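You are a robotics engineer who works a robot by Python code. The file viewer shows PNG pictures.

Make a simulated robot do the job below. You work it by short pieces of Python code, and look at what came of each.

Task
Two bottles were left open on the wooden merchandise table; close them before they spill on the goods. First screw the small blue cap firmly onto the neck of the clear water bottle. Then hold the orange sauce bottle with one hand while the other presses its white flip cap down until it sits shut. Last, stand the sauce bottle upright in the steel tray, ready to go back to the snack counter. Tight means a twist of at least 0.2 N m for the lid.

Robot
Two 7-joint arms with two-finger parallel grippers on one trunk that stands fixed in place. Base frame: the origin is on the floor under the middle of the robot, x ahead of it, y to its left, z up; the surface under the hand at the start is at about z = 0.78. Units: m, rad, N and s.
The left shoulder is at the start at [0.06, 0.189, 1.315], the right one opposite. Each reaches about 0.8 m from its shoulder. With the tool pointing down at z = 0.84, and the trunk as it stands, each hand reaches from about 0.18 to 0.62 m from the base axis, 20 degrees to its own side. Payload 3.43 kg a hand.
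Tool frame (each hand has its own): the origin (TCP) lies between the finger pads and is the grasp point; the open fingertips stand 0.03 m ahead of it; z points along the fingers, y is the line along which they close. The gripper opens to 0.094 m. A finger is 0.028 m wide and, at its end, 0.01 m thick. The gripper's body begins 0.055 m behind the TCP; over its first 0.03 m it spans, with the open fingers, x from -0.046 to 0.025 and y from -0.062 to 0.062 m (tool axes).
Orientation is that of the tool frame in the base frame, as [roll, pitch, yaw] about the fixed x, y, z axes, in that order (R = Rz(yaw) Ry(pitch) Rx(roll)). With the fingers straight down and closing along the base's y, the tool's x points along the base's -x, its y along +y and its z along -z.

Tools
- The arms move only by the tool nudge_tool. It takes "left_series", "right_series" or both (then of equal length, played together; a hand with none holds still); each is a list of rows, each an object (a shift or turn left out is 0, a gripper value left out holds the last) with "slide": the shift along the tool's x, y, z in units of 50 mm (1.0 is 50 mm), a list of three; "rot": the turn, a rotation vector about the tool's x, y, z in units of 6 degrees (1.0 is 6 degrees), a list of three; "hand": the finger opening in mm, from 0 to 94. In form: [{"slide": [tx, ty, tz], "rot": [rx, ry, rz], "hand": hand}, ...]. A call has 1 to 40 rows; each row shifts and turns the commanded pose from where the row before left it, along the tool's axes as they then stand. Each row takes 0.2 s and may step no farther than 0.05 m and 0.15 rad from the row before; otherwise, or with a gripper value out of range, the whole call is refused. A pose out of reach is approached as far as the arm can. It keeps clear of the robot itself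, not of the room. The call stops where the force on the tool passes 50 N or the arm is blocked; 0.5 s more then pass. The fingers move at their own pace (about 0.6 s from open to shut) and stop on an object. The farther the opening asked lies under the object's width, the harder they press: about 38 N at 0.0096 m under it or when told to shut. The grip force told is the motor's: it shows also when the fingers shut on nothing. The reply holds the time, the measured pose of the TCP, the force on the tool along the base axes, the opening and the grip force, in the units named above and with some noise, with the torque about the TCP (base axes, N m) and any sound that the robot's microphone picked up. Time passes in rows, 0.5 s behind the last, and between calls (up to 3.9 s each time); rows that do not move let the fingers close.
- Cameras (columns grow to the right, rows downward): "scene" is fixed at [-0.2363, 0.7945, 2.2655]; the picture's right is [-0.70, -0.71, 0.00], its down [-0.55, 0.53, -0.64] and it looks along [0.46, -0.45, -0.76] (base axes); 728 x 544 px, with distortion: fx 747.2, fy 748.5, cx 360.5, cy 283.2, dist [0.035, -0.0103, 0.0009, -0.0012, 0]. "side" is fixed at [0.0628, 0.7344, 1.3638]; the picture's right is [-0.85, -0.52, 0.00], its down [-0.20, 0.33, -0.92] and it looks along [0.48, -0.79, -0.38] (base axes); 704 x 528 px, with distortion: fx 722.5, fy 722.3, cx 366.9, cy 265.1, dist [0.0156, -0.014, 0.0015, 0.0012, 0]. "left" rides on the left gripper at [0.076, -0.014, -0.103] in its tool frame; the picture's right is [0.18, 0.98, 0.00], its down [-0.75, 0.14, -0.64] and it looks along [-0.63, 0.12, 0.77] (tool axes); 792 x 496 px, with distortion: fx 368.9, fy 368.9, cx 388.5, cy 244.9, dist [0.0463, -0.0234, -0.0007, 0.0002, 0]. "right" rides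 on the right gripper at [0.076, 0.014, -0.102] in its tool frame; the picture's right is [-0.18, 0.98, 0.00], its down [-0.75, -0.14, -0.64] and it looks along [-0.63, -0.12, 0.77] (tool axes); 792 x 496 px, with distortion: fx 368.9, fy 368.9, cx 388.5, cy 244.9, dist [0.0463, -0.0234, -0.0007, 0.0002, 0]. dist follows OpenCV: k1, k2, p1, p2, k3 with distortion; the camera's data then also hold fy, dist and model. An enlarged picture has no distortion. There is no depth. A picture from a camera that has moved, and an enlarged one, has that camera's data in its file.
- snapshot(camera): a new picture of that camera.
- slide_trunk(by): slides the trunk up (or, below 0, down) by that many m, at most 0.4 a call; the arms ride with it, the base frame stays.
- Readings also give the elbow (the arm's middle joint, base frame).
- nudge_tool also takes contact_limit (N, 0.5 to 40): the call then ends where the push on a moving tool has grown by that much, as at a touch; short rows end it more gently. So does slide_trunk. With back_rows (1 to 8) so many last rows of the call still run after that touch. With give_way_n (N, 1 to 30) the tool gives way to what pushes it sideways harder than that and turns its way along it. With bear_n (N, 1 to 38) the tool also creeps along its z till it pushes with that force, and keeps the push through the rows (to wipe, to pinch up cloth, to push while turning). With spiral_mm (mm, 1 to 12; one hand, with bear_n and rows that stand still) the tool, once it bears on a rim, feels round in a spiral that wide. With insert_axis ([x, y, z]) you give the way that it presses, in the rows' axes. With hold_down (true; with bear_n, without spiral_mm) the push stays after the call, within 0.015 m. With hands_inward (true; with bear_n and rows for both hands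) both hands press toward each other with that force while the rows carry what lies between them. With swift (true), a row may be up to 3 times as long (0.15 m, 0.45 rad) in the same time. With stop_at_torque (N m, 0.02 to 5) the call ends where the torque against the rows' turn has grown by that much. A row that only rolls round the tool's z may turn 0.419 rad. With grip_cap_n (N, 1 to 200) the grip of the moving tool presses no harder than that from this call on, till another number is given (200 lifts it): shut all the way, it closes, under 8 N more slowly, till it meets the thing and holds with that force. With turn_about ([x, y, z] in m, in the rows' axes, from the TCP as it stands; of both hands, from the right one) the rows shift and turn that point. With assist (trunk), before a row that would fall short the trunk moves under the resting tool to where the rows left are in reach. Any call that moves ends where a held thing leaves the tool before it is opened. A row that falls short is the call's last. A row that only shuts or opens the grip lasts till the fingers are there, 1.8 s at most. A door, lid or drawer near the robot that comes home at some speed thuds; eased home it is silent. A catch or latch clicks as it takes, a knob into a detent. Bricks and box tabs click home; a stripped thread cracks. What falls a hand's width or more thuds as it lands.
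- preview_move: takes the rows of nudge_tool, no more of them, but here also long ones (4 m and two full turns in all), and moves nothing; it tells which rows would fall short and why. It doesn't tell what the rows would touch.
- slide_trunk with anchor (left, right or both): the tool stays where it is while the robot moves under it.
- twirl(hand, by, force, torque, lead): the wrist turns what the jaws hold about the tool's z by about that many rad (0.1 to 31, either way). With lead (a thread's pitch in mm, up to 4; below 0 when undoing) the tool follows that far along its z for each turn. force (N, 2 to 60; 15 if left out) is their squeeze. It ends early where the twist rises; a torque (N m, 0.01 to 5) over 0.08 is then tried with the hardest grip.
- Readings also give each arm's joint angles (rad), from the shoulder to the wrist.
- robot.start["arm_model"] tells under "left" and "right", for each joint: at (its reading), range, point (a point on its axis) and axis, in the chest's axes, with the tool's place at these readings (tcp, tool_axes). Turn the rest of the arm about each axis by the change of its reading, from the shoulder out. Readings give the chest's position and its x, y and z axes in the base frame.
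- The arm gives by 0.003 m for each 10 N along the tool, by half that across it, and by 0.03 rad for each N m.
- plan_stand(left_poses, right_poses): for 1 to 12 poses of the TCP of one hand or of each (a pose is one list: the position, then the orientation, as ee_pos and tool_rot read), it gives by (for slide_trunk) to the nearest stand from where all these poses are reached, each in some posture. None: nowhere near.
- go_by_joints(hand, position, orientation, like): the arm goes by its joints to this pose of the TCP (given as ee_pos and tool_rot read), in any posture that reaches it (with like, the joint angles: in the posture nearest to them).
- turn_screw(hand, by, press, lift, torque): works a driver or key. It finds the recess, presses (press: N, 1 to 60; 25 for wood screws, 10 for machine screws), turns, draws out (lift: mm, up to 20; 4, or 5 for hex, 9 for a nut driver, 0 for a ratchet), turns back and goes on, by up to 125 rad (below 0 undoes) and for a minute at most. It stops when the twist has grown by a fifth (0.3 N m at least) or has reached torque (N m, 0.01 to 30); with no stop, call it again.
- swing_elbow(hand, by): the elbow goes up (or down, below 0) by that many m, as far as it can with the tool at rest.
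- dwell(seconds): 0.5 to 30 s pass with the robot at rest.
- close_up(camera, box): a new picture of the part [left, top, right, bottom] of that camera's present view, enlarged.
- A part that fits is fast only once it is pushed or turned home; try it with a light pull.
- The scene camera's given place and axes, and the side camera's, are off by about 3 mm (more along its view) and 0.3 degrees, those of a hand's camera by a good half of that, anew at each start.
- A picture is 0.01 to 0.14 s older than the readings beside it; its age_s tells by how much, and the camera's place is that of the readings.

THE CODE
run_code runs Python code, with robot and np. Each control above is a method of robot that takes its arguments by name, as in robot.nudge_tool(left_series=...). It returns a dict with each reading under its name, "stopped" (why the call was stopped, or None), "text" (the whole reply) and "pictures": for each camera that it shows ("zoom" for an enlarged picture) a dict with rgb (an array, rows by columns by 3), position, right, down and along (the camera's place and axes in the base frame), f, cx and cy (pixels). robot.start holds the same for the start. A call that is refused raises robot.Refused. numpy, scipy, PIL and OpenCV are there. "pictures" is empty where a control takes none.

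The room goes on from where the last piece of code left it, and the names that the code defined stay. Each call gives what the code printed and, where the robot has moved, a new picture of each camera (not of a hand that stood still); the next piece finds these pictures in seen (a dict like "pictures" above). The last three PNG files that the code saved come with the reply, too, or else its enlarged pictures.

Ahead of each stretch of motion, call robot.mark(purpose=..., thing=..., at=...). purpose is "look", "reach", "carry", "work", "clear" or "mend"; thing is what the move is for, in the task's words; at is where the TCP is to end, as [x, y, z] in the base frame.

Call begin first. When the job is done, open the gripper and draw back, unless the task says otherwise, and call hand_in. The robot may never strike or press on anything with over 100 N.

Request:
begin()

```text
The code runs in /workdir/runs/start0.
clock: 0.0
left_ee_pos: [0.3528, 0.219, 1.2353]
left_tool_rot: [-3.14, 0.0, -3.141]
left_contact_force: [-0.5, 0.4, 0.1]
left_ft_torque: [-0.02, -0.02, 0.02]
left_gripper_width: 0.0941
left_finger_force: 0.1
left_joint angles: [0.103, 0.113, 0.105, 2.199, 0.0, 0.724, -0.103]
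left_elbow: [0.1488, 0.2039, 1.6216]
right_ee_pos: [0.3489, -0.0364, 1.2138]
right_tool_rot: [-3.141, 0.0, -3.141]
right_contact_force: [-0.3, 0.3, -0.1]
right_ft_torque: [-0.01, 0.0, 0.01]
right_gripper_width: 0.0939
right_finger_force: 0.0
right_joint angles: [-0.487, 0.087, 0.405, 1.922, 0.0, 0.728, 0.487]
right_elbow: [0.1641, -0.1333, 1.5963]
trunk travel left (down, up): [-0.887, 0.103]
chest position: [0.0009, 0.0012, 1.3154]
chest axes: [[1.0, 0.0004, -0.001], [-0.0004, 1.0, -0.0005], [0.001, 0.0005, 1.0]]
at 0 s; pictures: scene, right, left, side
```

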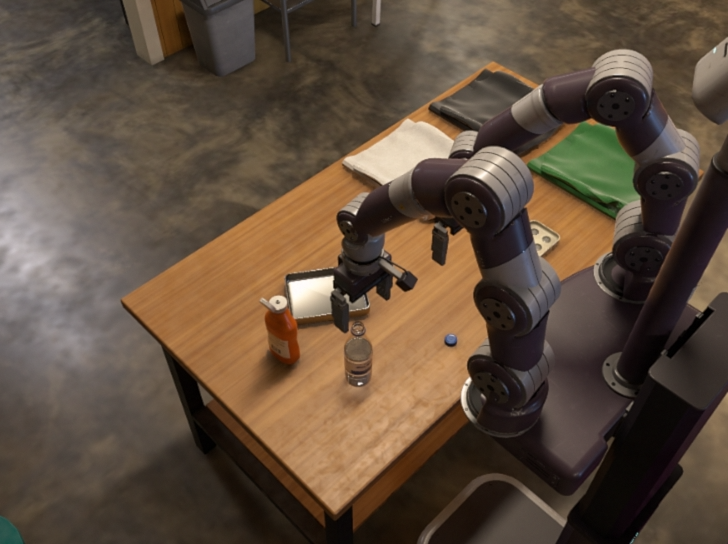

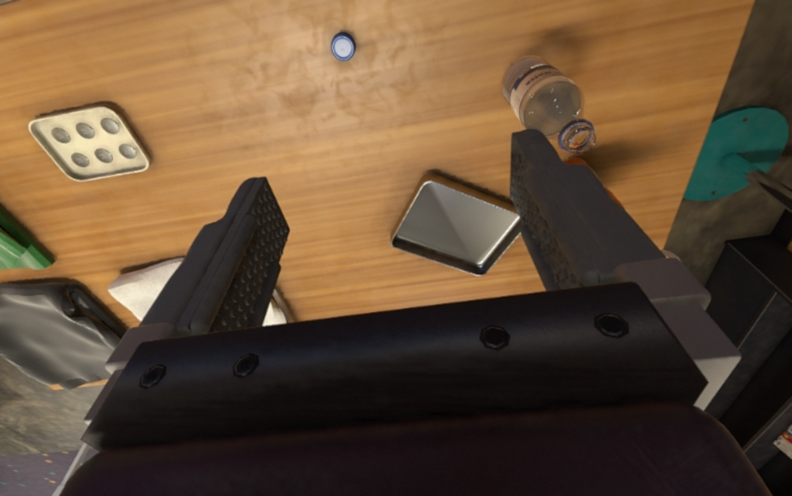

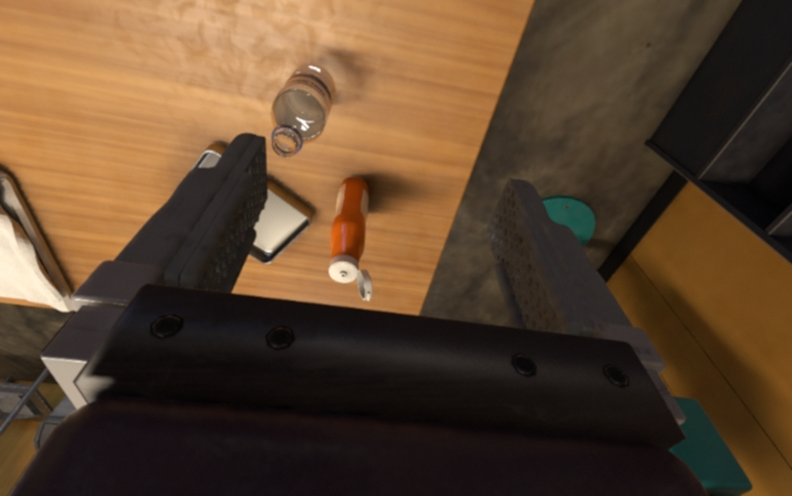

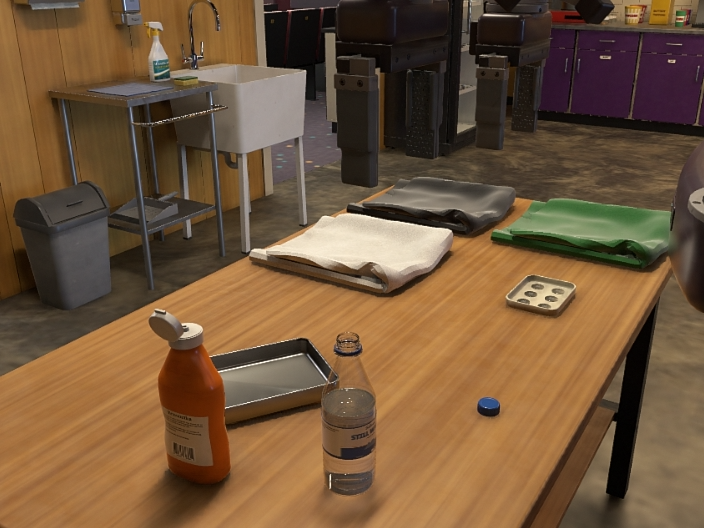

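```python
import json
print(robot.start.keys())
print(robot.start['arm_model'])
for k,p in robot.start['pictures'].items():
    print(k,{a:b for a,b in p.items() if a!='rgb'})
from PIL import Image
Z={}
def zoom(cam,box,name=None):
    r=robot.close_up(camera=cam,box=box)
    p=r['pictures']['zoom']
    if name:
        Z[name]=p
        Image.fromarray(p['rgb']).save(name+'.png')
    return p
p=zoom('side',[120,290,260,500],'s_sauce');print(p['rgb'].shape,{a:b for a,b in p.items() if a!='rgb'})
p=zoom('side',[290,320,410,505],'s_water')
p=zoom('side',[455,380,525,435],'s_cap')
```

```text
dict_keys(['stopped', 'text', 'clock', 'left_ee_pos', 'left_tool_rot', 'left_contact_force', 'left_ft_torque', 'left_gripper_width', 'left_finger_force', 'left_joint angles', 'left_elbow', 'right_ee_pos', 'right_tool_rot', 'right_contact_force', 'right_ft_torque', 'right_gripper_width', 'right_finger_force', 'right_joint angles', 'right_elbow', 'trunk travel left (down, up)', 'chest position', 'chest axes', 'pictures', 'arm_model'])
{'left': {'at': [0.10332, 0.11432, 0.10437, 2.19859, -0.00017, 0.72431, -0.10297], 'range': [[-2.25147, 2.25147], [-0.31416, 2.70526], [-0.45379, 1.65806], [0.03491, 2.56563], [-2.86234, 2.86234], [-2.00713, 0.95993], [-3.00197, 3.00197]], 'point': [[0.0588, 0.1883, -0.0995], [0.0587, 0.1882, 0.0005], [0.0766, 0.19, 0.1583], [0.1444, 0.197, 0.3058], [0.2273, 0.2056, 0.2641], [0.3487, 0.2183, 0.1264], [0.3487, 0.2183, 0.0564]], 'axis': [[-0.001, -0.0005, 1.0], [-0.1032, 0.9947, 0.0004], [-0.1032, 0.9947, 0.0004], [-0.1032, 0.9947, 0.0004], [-0.6599, -0.0688, 0.7482], [-0.1031, 0.9947, 0.0005], [-0.0011, -0.0006, 1.0]], 'slides': [False, False, False, False, False, False, False], 'tcp': [0.3489, 0.2184, -0.0786], 'tool_axes': [[-1.0, -0.0003, -0.0011], [-0.0003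, 1.0, 0.0006], [0.0011, 0.0006, -1.0]]}, 'right': {'at': [-0.4873, 0.08639, 0.40544, 1.92248, -0.00017, 0.72728, 0.48695], 'range': [[-2.25147, 2.25147], [-0.31416, 2.70526], [-0.45379, 1.65806], [0.03491, 2.56563], [-2.86234, 2.86234], [-2.00713, 0.95993], [-3.00197, 3.00197]], 'point': [[0.0588, -0.1894, -0.0996], [0.0587, -0.1894, 0.0004], [0.0707, -0.1831, 0.1586], [0.1638, -0.1337, 0.2822], [0.2376, -0.0947, 0.2407], [0.3458, -0.0373, 0.1035], [0.3459, -0.0373, 0.0335]], 'axis': [[0.001, 0.0005, -1.0], [-0.4682, 0.8836, 0.0], [-0.4682, 0.8836, 0.0], [-0.4682, 0.8836, 0.0], [0.5882, 0.3116, -0.7462], [-0.4683, 0.8836, -0.0001], [0.001, 0.0004, -1.0]], 'slides': [False, False, False, False, False, False, False], 'tcp': [0.346, -0.0373, -0.1015], 'tool_axes': [[-1.0, -0.0004, -0.001], [-0.0004, 1.0, 0.0004], [0.001, 0.0004, -1.0]]}}
scene {'position': array([-0.2363,  0.7945,  2.2655]), 'right': array([-0.6996, -0.7145,  0.    ]), 'down': array([-0.5463,  0.5349, -0.6445]), 'along': array([ 0.4605, -0.4509, -0.7646]), 'f': 747.2, 'cx': 360.5, 'cy': 283.2, 'fy': 748.5, 'dist': array([ 0.035 , -0.0103,  0.0009, -0.0012,  0.    ]), 'model': 'radial', 'age_s': 0.033}
right {'position': array([ 0.2736, -0.0209,  1.314 ]), 'right': array([ 1.838e-01,  9.830e-01, -8.000e-04]), 'down': array([ 0.754 , -0.1405,  0.6416]), 'along': array([ 0.6306, -0.1185, -0.767 ]), 'f': 368.9, 'cx': 388.5, 'cy': 244.9, 'fy': 368.9, 'dist': array([ 0.0463, -0.0234, -0.0007,  0.0002,  0.    ]), 'model': 'radial', 'age_s': 0.03}
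left {'position': array([0.2757, 0.2054, 1.3368]), 'right': array([-1.836e-01,  9.830e-01, -1.000e-04]), 'down': array([0.7551, 0.1411, 0.6402]), 'along': array([ 0.6293,  0.1175, -0.7682]), 'f': 368.9, 'cx': 388.5, 'cy': 244.9, 'fy': 368.9, 'dist': array([ 0.0463, -0.0234, -0.0007,  0.0002,  0.    ]), 'model': 'radial', 'age_s': 0.042}
side {'position': array([0.0628, 0.7344, 1.3638]), 'right': array([-0.8546, -0.5193,  0.    ]), 'down': array([-0.1979,  0.3258, -0.9245]), 'along': array([ 0.4801, -0.7901, -0.3812]), 'f': 722.5, 'cx': 366.9, 'cy': 265.1, 'fy': 722.3, 'dist': array([ 0.0156, -0.014 ,  0.0015,  0.0012,  0.    ]), 'model': 'radial', 'age_s': 0.032}
(525, 704, 3) {'position': array([0.0628, 0.7344, 1.3638]), 'right': array([-0.8546, -0.5193,  0.    ]), 'down': array([-0.1979,  0.3258, -0.9245]), 'along': array([ 0.4801, -0.7901, -0.3812]), 'f': 1809.6, 'cx': 794.6, 'cy': -62.1, 'age_s': 0.032}
at 0 s; pictures: s_sauce.png, s_water.png, s_cap.png
```

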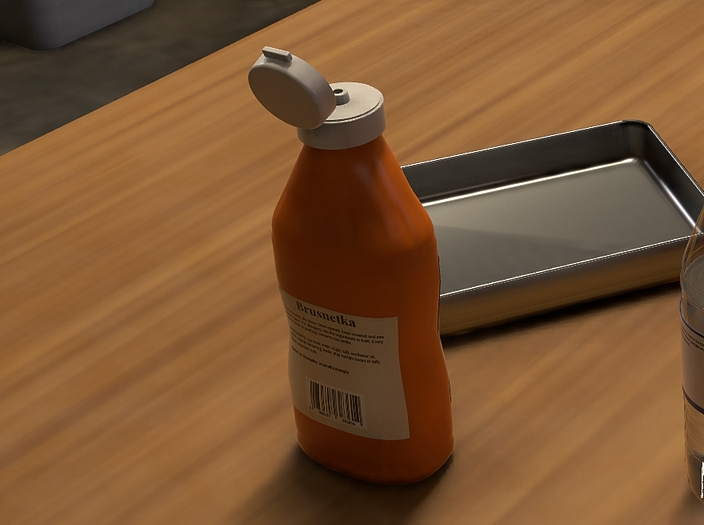

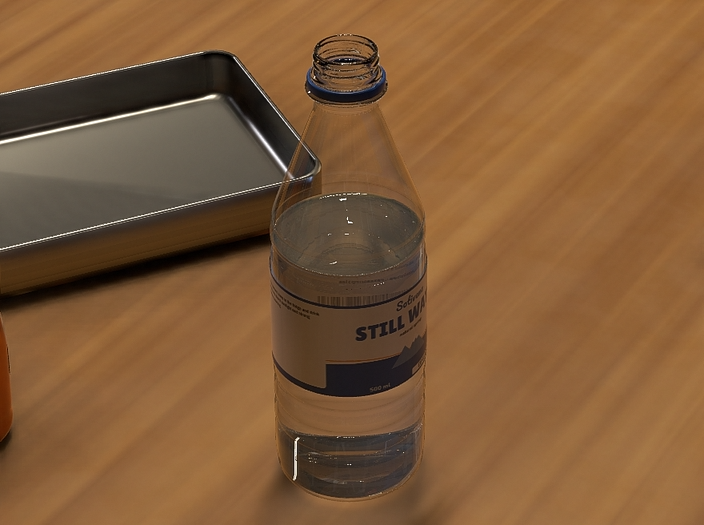

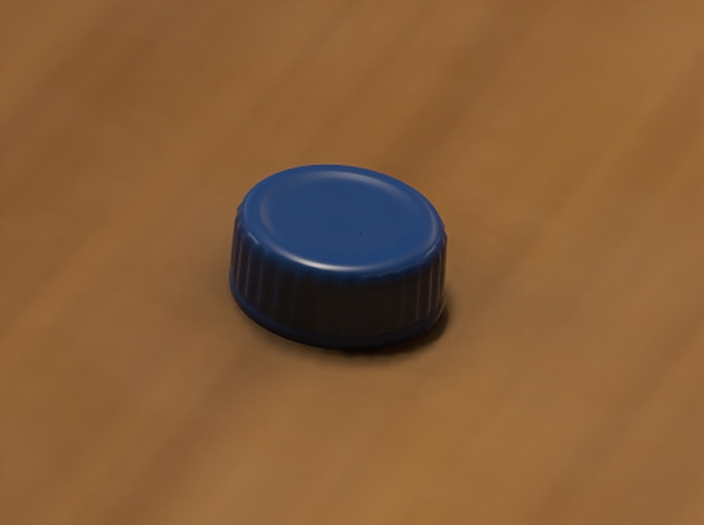

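```python
p=zoom('scene',[245,280,325,375],'c_sauce')
p=zoom('left',[300,165,400,310],'l_sauce')
p=zoom('left',[245,55,355,170],'l_water')
```

```text
at 0 s; pictures: c_sauce.png, l_sauce.png, l_water.png
```

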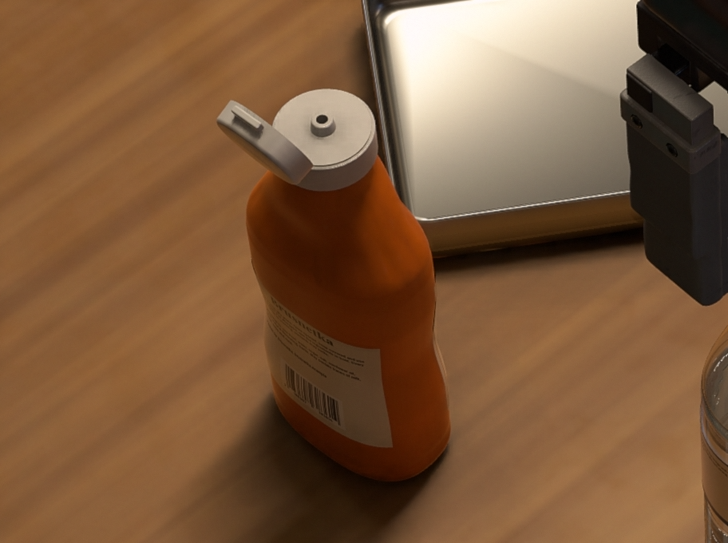

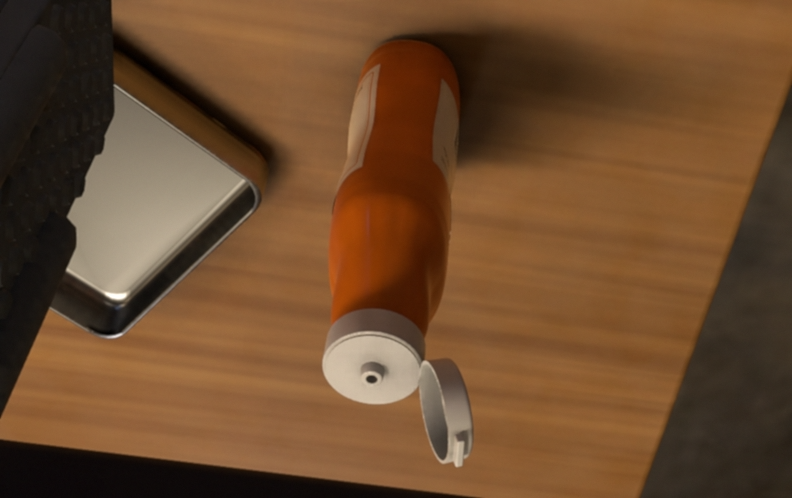

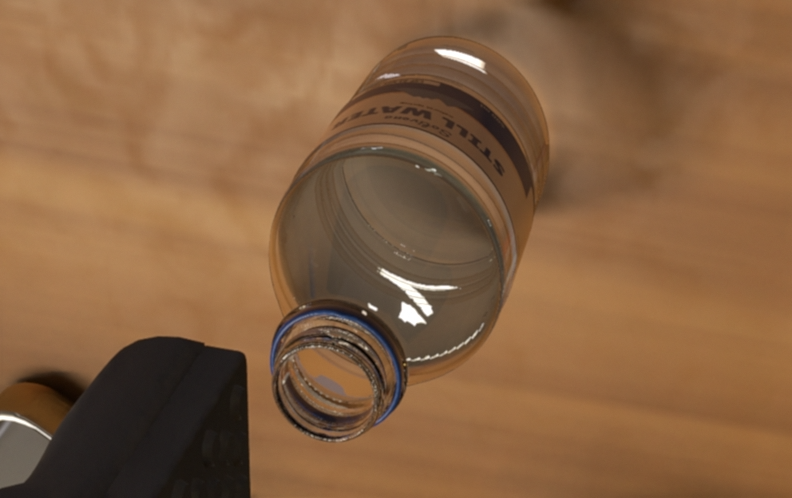

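```python
p=zoom('scene',[320,310,400,395],'c_water')
p=zoom('right',[490,45,620,175],'r_water')
p=zoom('right',[305,15,385,75],'r_cap')
```

```text
at 0 s; pictures: c_water.png, r_water.png, r_cap.png
```

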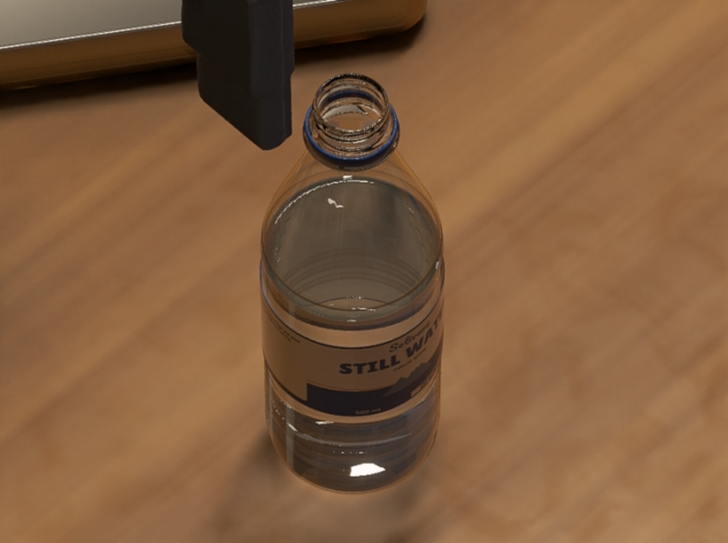

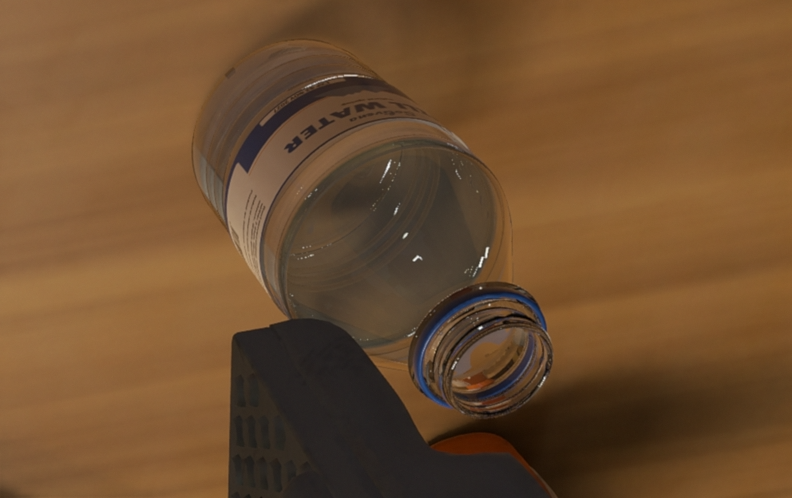

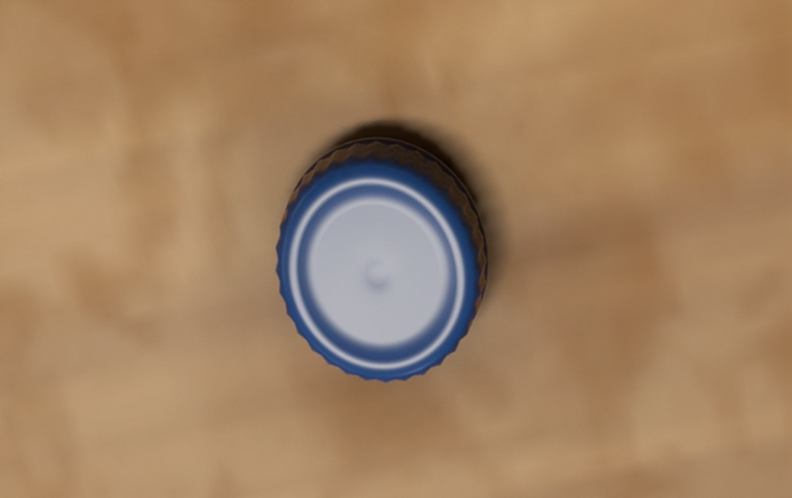

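```python
p=zoom('scene',[420,315,480,365],'c_cap')
p=zoom('right',[375,155,545,290],'r_tray')
p=zoom('side',[135,295,220,365],'s_flip')
```

```text
at 0 s; pictures: c_cap.png, r_tray.png, s_flip.png
```

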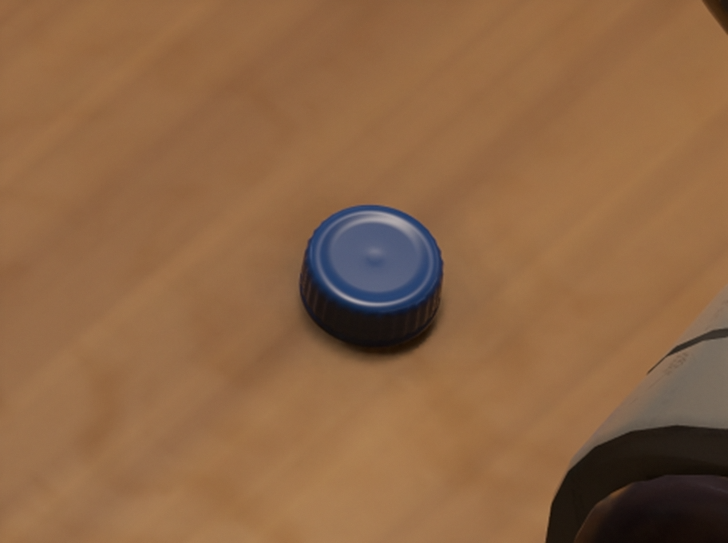

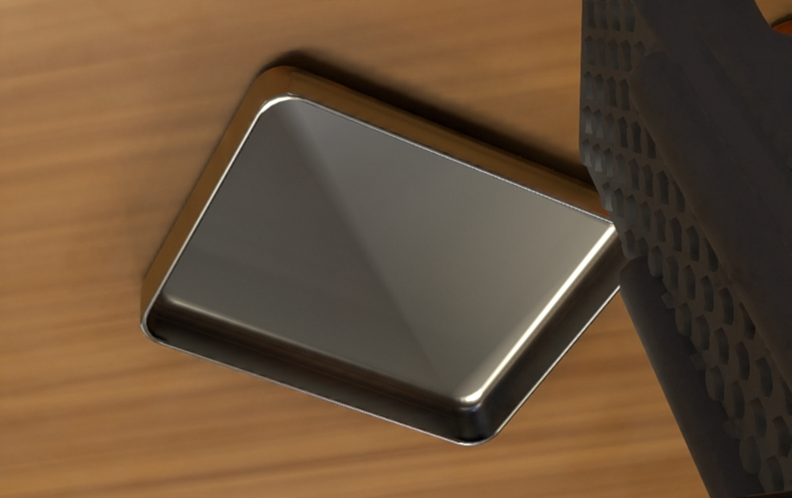

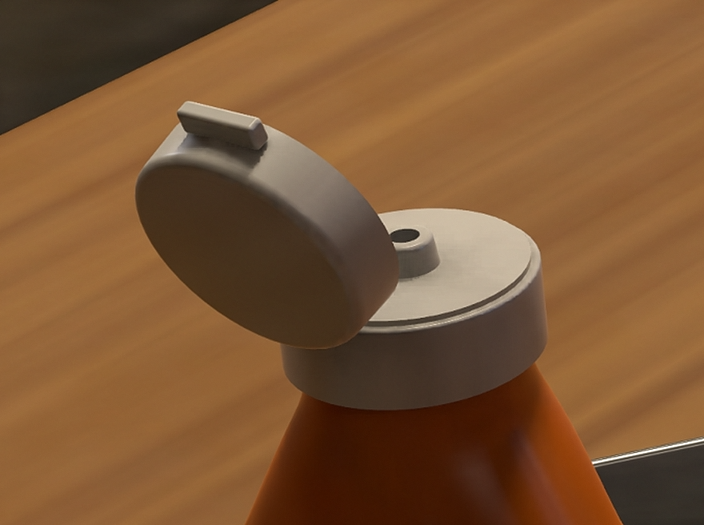

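```python
import cv2
from scipy.spatial.transform import Rotation as Rot, Slerp
from scipy.optimize import least_squares
np.set_printoptions(precision=4,suppress=True)
def ray(p,u,v):
    if 'dist' in p and p.get('dist') is not None:
        K=np.array([[p['f'],0,p['cx']],[0,p.get('fy',p['f']),p['cy']],[0,0,1]])
        x,y=cv2.undistortPoints(np.array([[[u,v]]],float),K,np.array(p['dist'])).ravel()
    else:
        x=(u-p['cx'])/p['f'];y=(v-p['cy'])/p['f']
    d=np.array(p['along'])+x*np.array(p['right'])+y*np.array(p['down'])
    return np.array(p['position']),d/np.linalg.norm(d)
def proj(p,X):
    X=np.atleast_2d(X)-p['position']
    c=np.stack([X@p['right'],X@p['down'],X@p['along']],1)
    if p.get('dist') is not None:
        K=np.array([[p['f'],0,p['cx']],[0,p.get('fy',p['f']),p['cy']],[0,0,1]])
        return cv2.projectPoints(c,np.zeros(3),np.zeros(3),K,np.array(p['dist']))[0].reshape(-1,2)
    return np.stack([p['f']*c[:,0]/c[:,2]+p['cx'],p['f']*c[:,1]/c[:,2]+p['cy']],1)
def tri(obs):
    A=np.zeros((3,3));b=np.zeros(3);rs=[]
    for n,u,v in obs:
        o,d=ray(Z[n] if isinstance(n,str) else n,u,v);M=np.eye(3)-np.outer(d,d);A+=M;b+=M@o;rs.append((o,M))
    X=np.linalg.solve(A,b)
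    return X,np.array([M@(o-X) for o,M in rs])*1000
def onz(n,u,v,z):
    o,d=ray(Z[n] if isinstance(n,str) else n,u,v);return o+d*(z-o[2])/d[2]
print('cap',*tri([('s_cap',340,217),('c_cap',374,257),('r_cap',377,273)]))
print('neck',*tri([('s_water',346,50),('c_water',351,103),('r_water',497,367),('l_water',328,391)]))
print('spout',*tri([('s_flip',404,235),('c_sauce',322,119),('l_sauce',371,379)]))
print('tab',*tri([('s_flip',222,110),('c_sauce',247,112),('l_sauce',459,455)]))
print('tray corner',*tri([('s_water',228,52),('r_tray',145,335)]))
print('tray corner',*tri([('s_water',320,174),('r_tray',275,99)]))
```

```text
cap [ 0.3703 -0.1012  0.7957] [[-1.6639  0.7566 -2.0003]
 [-0.5264 -3.6408  2.0135]
 [ 2.1902  2.8843 -0.0131]]
neck [0.4556 0.1291 0.9805] [[-0.5344  0.856  -1.8877]
 [-0.844  -3.6924  1.4705]
 [-0.1706  0.4703  0.1192]
 [ 1.5489  2.366   0.298 ]]
spout [0.6278 0.2073 0.9829] [[ 0.3029  1.442  -1.5343]
 [-0.9156 -3.2983  0.903 ]
 [ 0.6127  1.8562  0.6313]]
tab [0.6243 0.2427 1.02  ] [[ 0.3081  1.5668 -1.7218]
 [-0.5128 -3.5842  1.2455]
 [ 0.2047  2.0174  0.4763]]
tray corner [ 0.6825 -0.0933  0.8149] [[-2.7707 -0.5934 -2.2096]
 [ 2.7707  0.5934  2.2096]]
tray corner [ 0.57   -0.0173  0.81  ] [[-2.4216 -0.5587 -1.4447]
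 [ 2.4216  0.5587  1.4447]]
at 0 s; pictures: none, as the robot has not moved
```

```python
p=zoom('side',[310,0,580,200],'s_hands')
p=zoom('scene',[300,180,480,340],'c_hands')
p=zoom('scene',[270,250,390,340],'c_tray')
```

```text
at 0 s; pictures: s_hands.png, c_hands.png, c_tray.png
```

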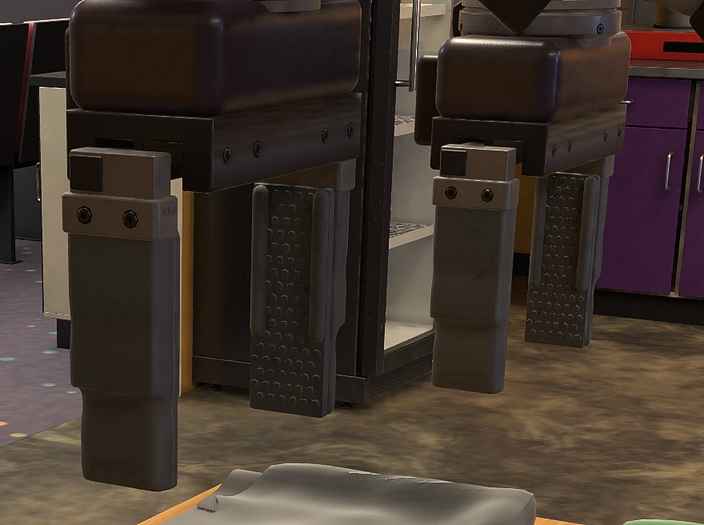

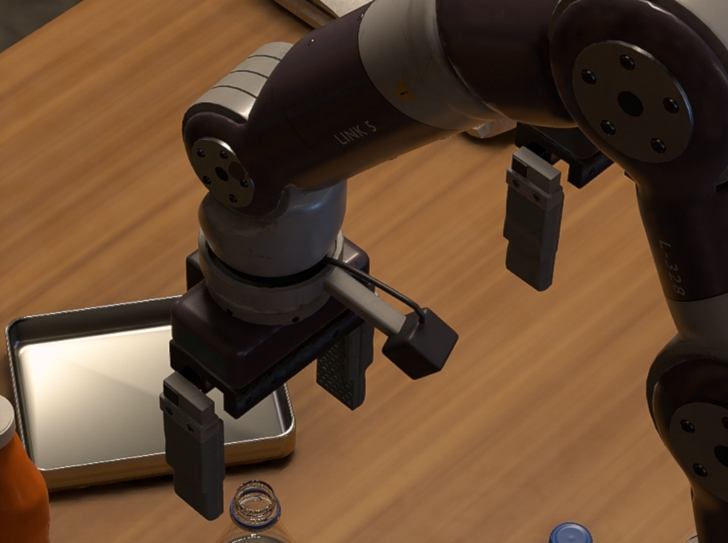

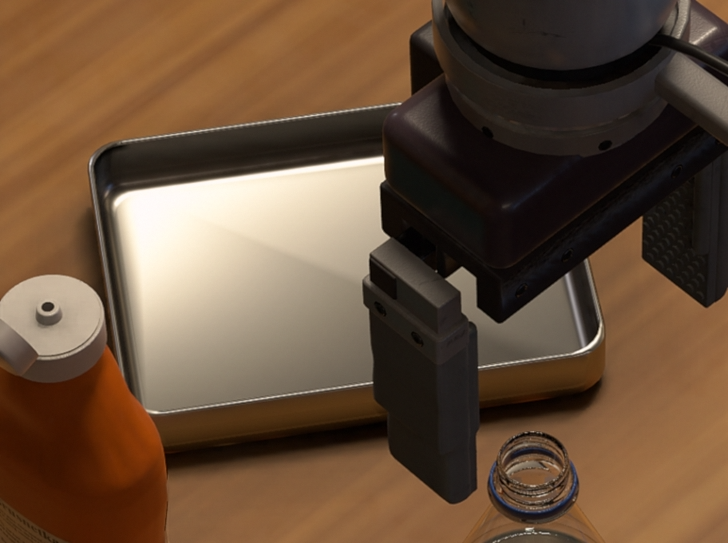

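```python
pts={
'cap':[('s_cap',340,217),('c_cap',374,257),('r_cap',377,273)],
'neck':[('s_water',346,50),('c_water',351,103),('r_water',497,367),('l_water',328,391)],
'spout':[('s_flip',404,235),('c_sauce',322,119),('l_sauce',371,379)],
'tab':[('s_flip',222,110),('c_sauce',247,112),('l_sauce',459,455)],
't1':[('s_water',320,174),('r_tray',275,99),('c_tray',598,346)],
't2':[('l_sauce',113,337),('r_tray',483,443),('c_tray',95,151)],
't3':[('l_sauce',260,196),('c_tray',140,410)],
}
def corr(p,e):
    # e: rotvec(3) & shift(3), in camera axes
    q=dict(p);A=np.stack([p['right'],p['down'],p['along']],1)
    B=A@Rot.from_rotvec(e[:3]).as_matrix()
    q['right'],q['down'],q['along']=B.T;q['position']=p['position']+A@e[3:]
    return q
cams='sclr'
def ba(pts,fixed=[]):
    names=list(pts)
    x0=np.concatenate([np.zeros(24)]+[tri(pts[n])[0] for n in names])
    def res(x):
        E={c:x[6*i:6*i+6] for i,c in enumerate(cams)};r=[]
        for c in cams:
            s=1 if c in 'sc' else .55
            r+=list(E[c][:3]/(np.radians(.2)*s))+list(E[c][3:]/(np.array([.002,.002,.004])*s))
        for i,n in enumerate(names):
            X=x[24+3*i:27+3*i]
            for im,u,v in pts[n]:
                o,d=ray(corr(Z[im],E[im[0]]),u,v)
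                r+=list(np.cross(X-o,d)/(0.0012 if n[0]=='t' else 0.0004))
        for X,im,u,v,s in fixed:
            o,d=ray(corr(Z[im],E[im[0]]),u,v);r+=list(np.cross(X-o,d)/s)
        return np.array(r)
    s=least_squares(res,x0)
    C=np.linalg.inv(s.jac.T@s.jac);sd=np.sqrt(np.diag(C))
    E={c:s.x[6*i:6*i+6] for i,c in enumerate(cams)}
    P={n:s.x[24+3*i:27+3*i] for i,n in enumerate(names)}
    for i,n in enumerate(names):print(n,P[n],sd[24+3*i:27+3*i]*1000)
    print('cost',s.cost,{c:(np.degrees(E[c][:3]),E[c][3:]*1000) for c in cams})
    return E,P
E,P=ba(pts)
def C(n): return corr(Z[n],E[n[0]])
from PIL import ImageDraw
def circ(c,r,n=60,b=None,yaw=0,ex=2):
    t=np.linspace(0,2*np.pi,n);b=r if b is None else b
    x=r*np.sign(np.cos(t))*np.abs(np.cos(t))**(2/ex);y=b*np.sign(np.sin(t))*np.abs(np.sin(t))**(2/ex)
    return np.array(c)+np.stack([x*np.cos(yaw)-y*np.sin(yaw),x*np.sin(yaw)+y*np.cos(yaw),0*t],1)
def overlay(p,curves,fn=None):
    im=Image.fromarray(p['rgb']).copy();d=ImageDraw.Draw(im)
    for c in curves:
        uv=proj(p,c);d.line([tuple(a) for a in uv],fill=(0,255,0),width=1)
    if fn: im.save(fn)
    return im
# cap diameter
zc=P['cap'][2]
print('cap dia',np.linalg.norm(onz(C('r_cap'),276,265,zc-.002)-onz(C('r_cap'),483,265,zc-.002)), (448-229)/Z['s_cap']['f']*((P['cap']-Z['s_cap']['position'])@Z['s_cap']['along']))
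print('tray 4th',onz(C('r_tray'),145,335,P['t1'][2]))
for zt in [0.780,0.783]:
  print(zt,proj(C('s_cap'),circ([*P['cap'][:2],zt],.0155))[:,1].max(),proj(C('c_cap'),circ([*P['cap'][:2],zt],.0155))[:,1].max())
zt=0.782
cv=[circ([*P['cap'][:2],z],.0155) for z in (zt,zc)]
overlay(C('s_cap'),cv,'o1.png')
cv=[circ([*P['neck'][:2],z],r) for z,r in ((zt,.030),(0.84,.0325),(0.90,.0325),(P['neck'][2],.0125))]
overlay(C('s_water'),cv,'o2.png')
cv=[circ([*P['spout'][:2],z],.041,b=.025,yaw=np.radians(5),ex=2.6) for z in (zt+.005,0.83,0.87,0.91)]+[circ([*P['spout'][:2],z],.018) for z in (0.977,0.962)]
overlay(C('s_sauce'),cv,'o3.png')
```

```text
cap [ 0.3727 -0.0988  0.7936] [1.585  1.5283 3.2279]
neck [0.4577 0.1308 0.9781] [1.4414 1.0074 1.9834]
spout [0.6304 0.2093 0.9806] [1.9557 1.1136 2.0506]
tab [0.6269 0.2448 1.0179] [2.3856 1.414  2.3596]
t1 [ 0.5727 -0.0171  0.8081] [2.32   1.6658 3.2934]
t2 [0.794  0.0642 0.8113] [3.3226 1.5387 3.5681]
t3 [0.6754 0.1419 0.8151] [4.1468 2.0637 5.6472]
cost 5.9027937939737045 {'s': (array([ 0.0067, -0.201 ,  0.0081]), array([0.0056, 0.5941, 3.8081])), 'c': (array([-0.1019, -0.185 ,  0.094 ]), array([-0.5464,  0.5245, -0.7896])), 'l': (array([ 0.0297,  0.0022, -0.0088]), array([ 0.1815, -0.3834, -0.8031])), 'r': (array([ 0.0336, -0.0345,  0.0595]), array([-0.0946,  0.5557, -0.3498]))}
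cap dia 0.03112017502396953 0.03246376674438369
tray 4th [ 0.6929 -0.0946  0.8081]
0.78 354.97078230409033 349.62908422490835
0.783 337.63091519251725 341.83602505253526
at 0 s; pictures: o1.png, o2.png, o3.png
```

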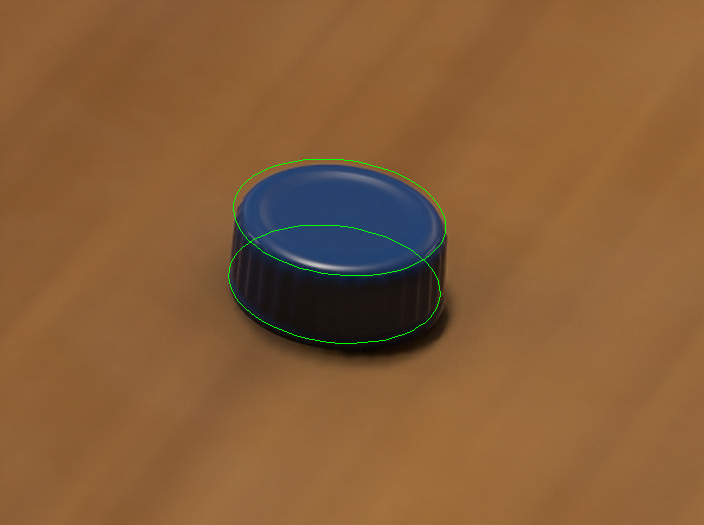

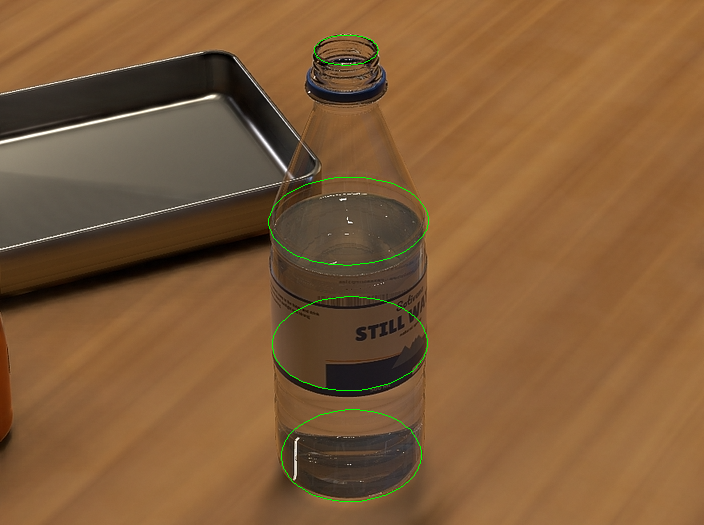

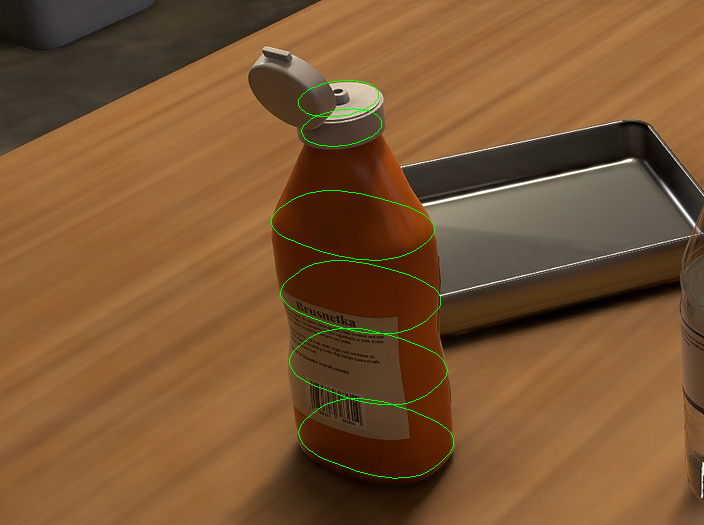

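```python
AM=robot.start['arm_model']
def fk(h,q,chest):
    m=AM[h];R=np.eye(3);t=np.zeros(3);Ps=[];As=[]
    for i in range(7):
        p=np.array(m['point'][i]);a=np.array(m['axis'][i]);a=a/np.linalg.norm(a)
        Ps.append(R@p+t+chest);As.append(R@a)
        Ri=Rot.from_rotvec(a*(q[i]-m['at'][i])).as_matrix()
        t=R@(p-Ri@p)+t;R=R@Ri
    return R@np.array(m['tcp'])+t+chest,R@np.array(m['tool_axes']).T,np.array(Ps),np.array(As)
def ik(h,p,R,chest,q3=0.2,q0=None):
    m=AM[h];rg=np.array(m['range'])
    q0=np.array([0,1.2,q3,1.4,0,-0.5,0.]) if q0 is None else np.array(q0)
    def r(q):
        a,B,_,_=fk(h,q,chest)
        return np.concatenate([(a-p)*10,Rot.from_matrix(B@R.T).as_rotvec()*2,[(q[2]-q3)*.02]])
    s=least_squares(r,np.clip(q0,rg[:,0]+1e-3,rg[:,1]-1e-3),bounds=(rg[:,0],rg[:,1]))
    return s.x,np.linalg.norm(s.fun[:3])/10
def RT(yaw,pitch,roll=0):
    y,t=np.radians([yaw,pitch])
    z=np.array([np.cos(t)*np.cos(y),np.cos(t)*np.sin(y),-np.sin(t)]);yy=np.array([-np.sin(y),np.cos(y),0])
    return np.stack([np.cross(yy,z),yy,z],1)@Rot.from_rotvec([0,0,np.radians(roll)]).as_matrix()
def boxpts(lo,hi,s=0.007):
    g=[np.linspace(a,b,max(2,int(np.ceil((b-a)/s))+1)) for a,b in zip(lo,hi)]
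    G=np.stack(np.meshgrid(*g,indexing='ij'),-1).reshape(-1,3)
    k=(np.isclose(G,lo)|np.isclose(G,hi)).any(1);return G[k]
def handpts(h,w):
    s=-1 if h=='left' else 1
    L=[boxpts([-.014,w/2,0.005],[.014,w/2+.01,.03]),boxpts([-.014,-w/2-.01,0.005],[.014,-w/2,.03]),
       boxpts([-.014,w/2,-.06],[.014,w/2+.016,.005]),boxpts([-.014,-w/2-.016,-.06],[.014,-w/2,.005]),
       boxpts([-.025,-.062,-.105],[.025,.062,-.055]),boxpts([-.046,-.03,-.105],[-.025,.03,-.068])]
    al=np.array([-.63,-s*.12,.77]);ri=np.array([-s*.18,.98,0]);dn=np.cross(al,ri)
    L.append(np.array([.076,s*.014,-.103])+boxpts([-.016,-.016,-.032],[.016,.016,0])@np.stack([ri,dn,al]))
    return np.concatenate(L)
def spheres(h,q,chest,w=0.094):
    p,R,Ps,As=fk(h,q,chest);S=[]
    def cap(a,b,r,n=8):
        for t in np.linspace(0,1,n):S.append([*(a+(b-a)*t),r])
    cap(Ps[1],Ps[2],.05);cap(Ps[2],Ps[3],.047);cap(Ps[3],Ps[5],.042,12)
    for i in (1,2,3):cap(Ps[i]-As[i]*.018,Ps[i]+As[i]*.018,.055,3)
    cap(Ps[5],p-R[:,2]*.13,.043,5)
    H=handpts(h,w)@R.T+p
    return np.concatenate([np.array(S),np.c_[H,np.zeros(len(H))]])
from scipy.spatial.distance import cdist
def clr(A,B): return (cdist(A[:,:3],B[:,:3])-A[:,3:4]-B[:,3][None]).min()
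def rev(c,prof,yaw=0,ex=2):
    zs=np.arange(prof[0][0],prof[-1][0]+1e-6,.005);pr=np.array(prof)
    X=np.concatenate([circ([c[0],c[1],z],np.interp(z,pr[:,0],pr[:,1]),36,np.interp(z,pr[:,0],pr[:,-1]),yaw,ex) for z in zs])
    return np.c_[X,np.zeros(len(X))]
WP=[(.781,.032),(.905,.032),(.955,.016),(.986,.016)]
SP=[(.781,.041,.025),(.815,.041,.025),(.85,.037,.024),(.89,.041,.025),(.915,.041,.025),(.96,.019,.019),(.981,.019,.019)]
WB=rev(P['neck'],WP);SB=rev(P['spout'],SP,np.radians(5),2.4)
ch0=np.array(robot.start['chest position'])
p=robot.start['pictures']['scene'];im=Image.fromarray(p['rgb']).resize((1456,1088));d=ImageDraw.Draw(im)
for h in('left','right'):
    S=spheres(h,robot.start[h+'_joint angles'],ch0+[.002,0,0]);uv=proj(corr(p,E['c']),S[:,:3])*2
    for (u,v),s in zip(uv,S):
        r=max(.5,2*p['f']*s[3]/((s[:3]-p['position'])@p['along']));d.ellipse([u-r,v-r,u+r,v+r],outline=(0,255,0))
im.crop((600,60,1456,900)).save('o1.png')
def los(S,cam,X):
    o=np.array(robot.start['pictures'][cam]['position']);L=np.array([X+(o-X)*t for t in np.linspace(.02,1,200)])
    return clr(S,np.c_[L,np.zeros(200)])
N=P['neck']
for dz in(-0.05,-.1):
  ch=ch0+[0,0,dz]
  qr,e=ik('right',N+[0,0,.022],RT(110,90),ch,.4);SR=spheres('right',qr,ch,.04)
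  for yaw in(-25,-35,-45,-60,-75,-90):
    R=RT(yaw,30);p=np.array([N[0],N[1],.855])-.01*R[:,2]
    q,e=ik('left',p,R,ch);S=spheres('left',q,ch,.064)
    ring=np.c_[circ([N[0],N[1],1.11],.092),np.full(60,.022)]
    print(dz,yaw,q.round(2),round(e,4),'arm',round(clr(S,SR),3),'ring',round(clr(S,ring),3),'sauce',round(clr(S,SB),3),'los',round(los(S,'side',N),3),round(los(S,'scene',N),3),'zmin',(S[:,2]-S[:,3]).min().round(3))
```

```text
-0.05 -25 [ 0.09  1.5   0.2   1.87 -0.45 -1.43 -0.21] 0.0 arm 0.01 ring -0.009 sauce 0.105 los 0.028 -0.026 zmin 0.822
-0.05 -35 [ 0.19  1.48  0.2   1.82 -0.7  -1.31 -0.26] 0.0 arm 0.038 ring 0.009 sauce 0.104 los 0.004 -0.028 zmin 0.822
-0.05 -45 [ 0.27  1.47  0.2   1.74 -0.95 -1.19 -0.24] 0.0 arm 0.041 ring 0.021 sauce 0.105 los -0.017 -0.038 zmin 0.822
-0.05 -60 [ 0.32  1.46  0.2   1.58 -1.32 -1.07 -0.11] 0.0 arm 0.044 ring 0.031 sauce 0.1 los -0.032 -0.041 zmin 0.822
-0.05 -75 [ 0.33  1.48  0.2   1.38 -1.69 -1.06  0.1 ] 0.0 arm 0.046 ring 0.031 sauce 0.085 los -0.009 -0.038 zmin 0.822
-0.05 -90 [ 0.31  1.53  0.2   1.13 -2.01 -1.15  0.29] 0.0 arm 0.042 ring 0.022 sauce 0.07 los 0.01 -0.036 zmin 0.822
-0.1 -25 [ 0.09  1.34  0.2   2.04 -0.45 -1.44 -0.22] 0.0 arm 0.008 ring -0.011 sauce 0.105 los 0.027 -0.027 zmin 0.822
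-0.1 -35 [ 0.19  1.32  0.2   1.98 -0.7  -1.32 -0.27] 0.0 arm 0.037 ring 0.008 sauce 0.104 los 0.003 -0.027 zmin 0.822
-0.1 -45 [ 0.27  1.31  0.2   1.9  -0.94 -1.19 -0.25] 0.0 arm 0.041 ring 0.021 sauce 0.105 los -0.018 -0.042 zmin 0.822
-0.1 -60 [ 0.32  1.3   0.2   1.74 -1.32 -1.07 -0.11] 0.0 arm 0.044 ring 0.031 sauce 0.1 los -0.032 -0.04 zmin 0.822
-0.1 -75 [ 0.33  1.32  0.2   1.54 -1.69 -1.05  0.09] 0.0 arm 0.046 ring 0.031 sauce 0.085 los -0.008 -0.035 zmin 0.822
-0.1 -90 [ 0.31  1.37  0.2   1.32 -2.01 -1.14  0.27] 0.0 arm 0.042 ring 0.022 sauce 0.07 los 0.013 -0.034 zmin 0.822
at 0 s; pictures: o1.png
```

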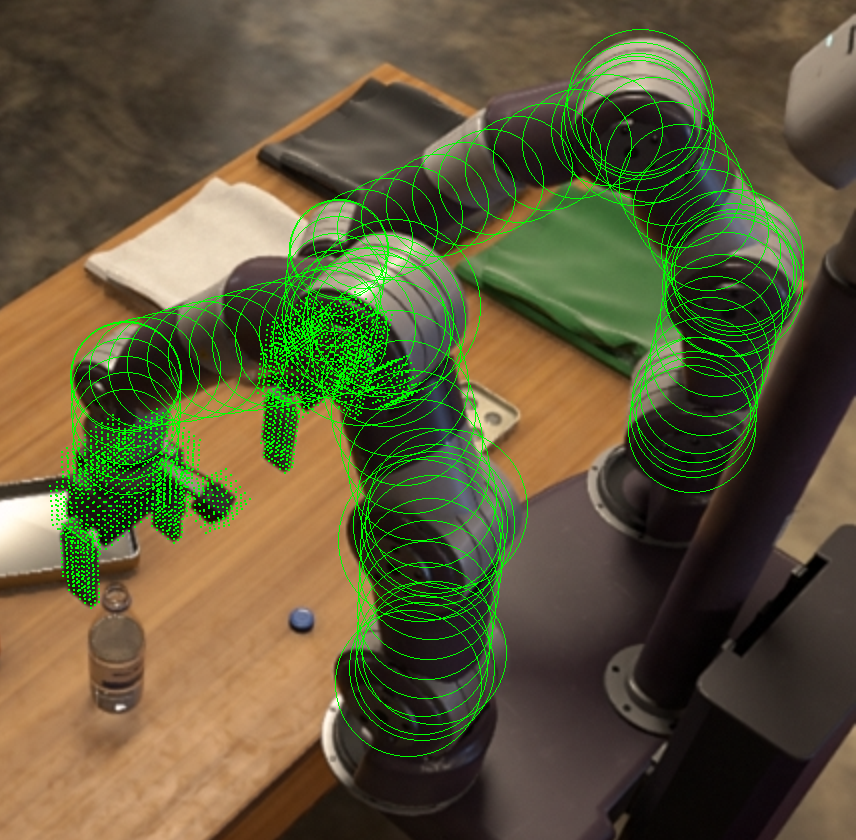

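```python
SPo=P['spout'];TC=np.array([0.684,0.0235])
for dz in(0,-0.1,-.15):
  ch=ch0+[0,0,dz]
  for yaw,pit,z in((5,30,.88),(-5,30,.88),(-10,30,.88),(-5,35,.89),(-5,40,.89)):
    R=RT(yaw,pit);p=np.array([SPo[0],SPo[1],z])-.016*R[:,2]
    q,e=ik('left',p,R,ch,.1);S=spheres('left',q,ch,.05)
    q2,e2=ik('left',p-.06*R[:,2],R,ch,.1);S2=spheres('left',q2,ch,.094)
    out=f"{dz} L{yaw},{pit},{z} e{e:.3f} water {clr(S,WB):.3f} pre {clr(S2,WB):.3f} |"
    for ry,rp in((45,40),(55,35),(50,50)):
        Rr=RT(ry,rp);pr=np.array([.625,.262,1.0])-.03*Rr[:,2]
        qr,er=ik('right',pr,Rr,ch,.1);out+=f" R{ry},{rp} e{er:.3f} c{clr(spheres('right',qr,ch,0),S):.3f}"
    for ty in(-35,-50):
        R=RT(ty,pit);p=np.array([TC[0]-.005,TC[1]+.005,z])-.016*R[:,2]
        q,e=ik('left',p,R,ch,.1);out+=f" | T{ty} e{e:.3f} w{clr(spheres('left',q,ch,.05),WB):.3f}"
    print(out)
```

```text
0 L5,30,0.88 e0.000 water 0.001 pre 0.001 | R45,40 e0.000 c0.007 R55,35 e0.000 c0.017 R50,50 e0.000 c0.026 | T-35 e0.000 w-0.000 | T-50 e0.000 w0.020
0 L-5,30,0.88 e0.000 water 0.026 pre 0.012 | R45,40 e0.000 c0.023 R55,35 e0.000 c0.033 R50,50 e0.000 c0.043 | T-35 e0.000 w-0.000 | T-50 e0.000 w0.020
0 L-10,30,0.88 e0.000 water 0.031 pre 0.023 | R45,40 e0.000 c0.032 R55,35 e0.000 c0.032 R50,50 e0.000 c0.040 | T-35 e0.000 w-0.000 | T-50 e0.000 w0.020
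0 L-5,35,0.89 e0.000 water 0.026 pre 0.016 | R45,40 e0.000 c0.007 R55,35 e0.000 c0.011 R50,50 e0.000 c0.029 | T-35 e0.000 w0.022 | T-50 e0.000 w0.044
0 L-5,40,0.89 e0.000 water 0.026 pre 0.017 | R45,40 e0.000 c0.000 R55,35 e0.000 c-0.003 R50,50 e0.000 c0.018 | T-35 e0.000 w0.038 | T-50 e0.000 w0.053
-0.1 L5,30,0.88 e0.000 water 0.001 pre 0.001 | R45,40 e0.000 c0.007 R55,35 e0.000 c0.017 R50,50 e0.000 c0.022 | T-35 e0.000 w0.002 | T-50 e0.000 w0.034
-0.1 L-5,30,0.88 e0.000 water 0.026 pre 0.012 | R45,40 e0.000 c0.023 R55,35 e0.000 c0.033 R50,50 e0.000 c0.043 | T-35 e0.000 w0.002 | T-50 e0.000 w0.034
-0.1 L-10,30,0.88 e0.000 water 0.031 pre 0.023 | R45,40 e0.000 c0.032 R55,35 e0.000 c0.032 R50,50 e0.000 c0.040 | T-35 e0.000 w0.002 | T-50 e0.000 w0.034
-0.1 L-5,35,0.89 e0.000 water 0.026 pre 0.016 | R45,40 e0.000 c0.007 R55,35 e0.000 c0.011 R50,50 e0.000 c0.029 | T-35 e0.000 w0.022 | T-50 e0.000 w0.051
-0.1 L-5,40,0.89 e0.000 water 0.026 pre 0.017 | R45,40 e0.000 c0.000 R55,35 e0.000 c-0.003 R50,50 e0.000 c0.018 | T-35 e0.000 w0.038 | T-50 e0.000 w0.053
-0.15 L5,30,0.88 e0.000 water 0.001 pre 0.001 | R45,40 e0.000 c0.007 R55,35 e0.000 c0.017 R50,50 e0.000 c0.029 | T-35 e0.000 w0.002 | T-50 e0.000 w0.034
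-0.15 L-5,30,0.88 e0.000 water 0.026 pre 0.012 | R45,40 e0.000 c0.023 R55,35 e0.000 c0.033 R50,50 e0.000 c0.043 | T-35 e0.000 w0.002 | T-50 e0.000 w0.034
-0.15 L-10,30,0.88 e0.000 water 0.031 pre 0.023 | R45,40 e0.000 c0.032 R55,35 e0.000 c0.032 R50,50 e0.000 c0.040 | T-35 e0.000 w0.002 | T-50 e0.000 w0.034
-0.15 L-5,35,0.89 e0.000 water 0.026 pre 0.016 | R45,40 e0.000 c0.007 R55,35 e0.000 c0.011 R50,50 e0.000 c0.029 | T-35 e0.000 w0.022 | T-50 e0.000 w0.050
-0.15 L-5,40,0.89 e0.000 water 0.026 pre 0.017 | R45,40 e0.000 c0.000 R55,35 e0.000 c-0.003 R50,50 e0.000 c0.018 | T-35 e0.000 w0.038 | T-50 e0.000 w0.053
at 0 s; pictures: none, as the robot has not moved
```

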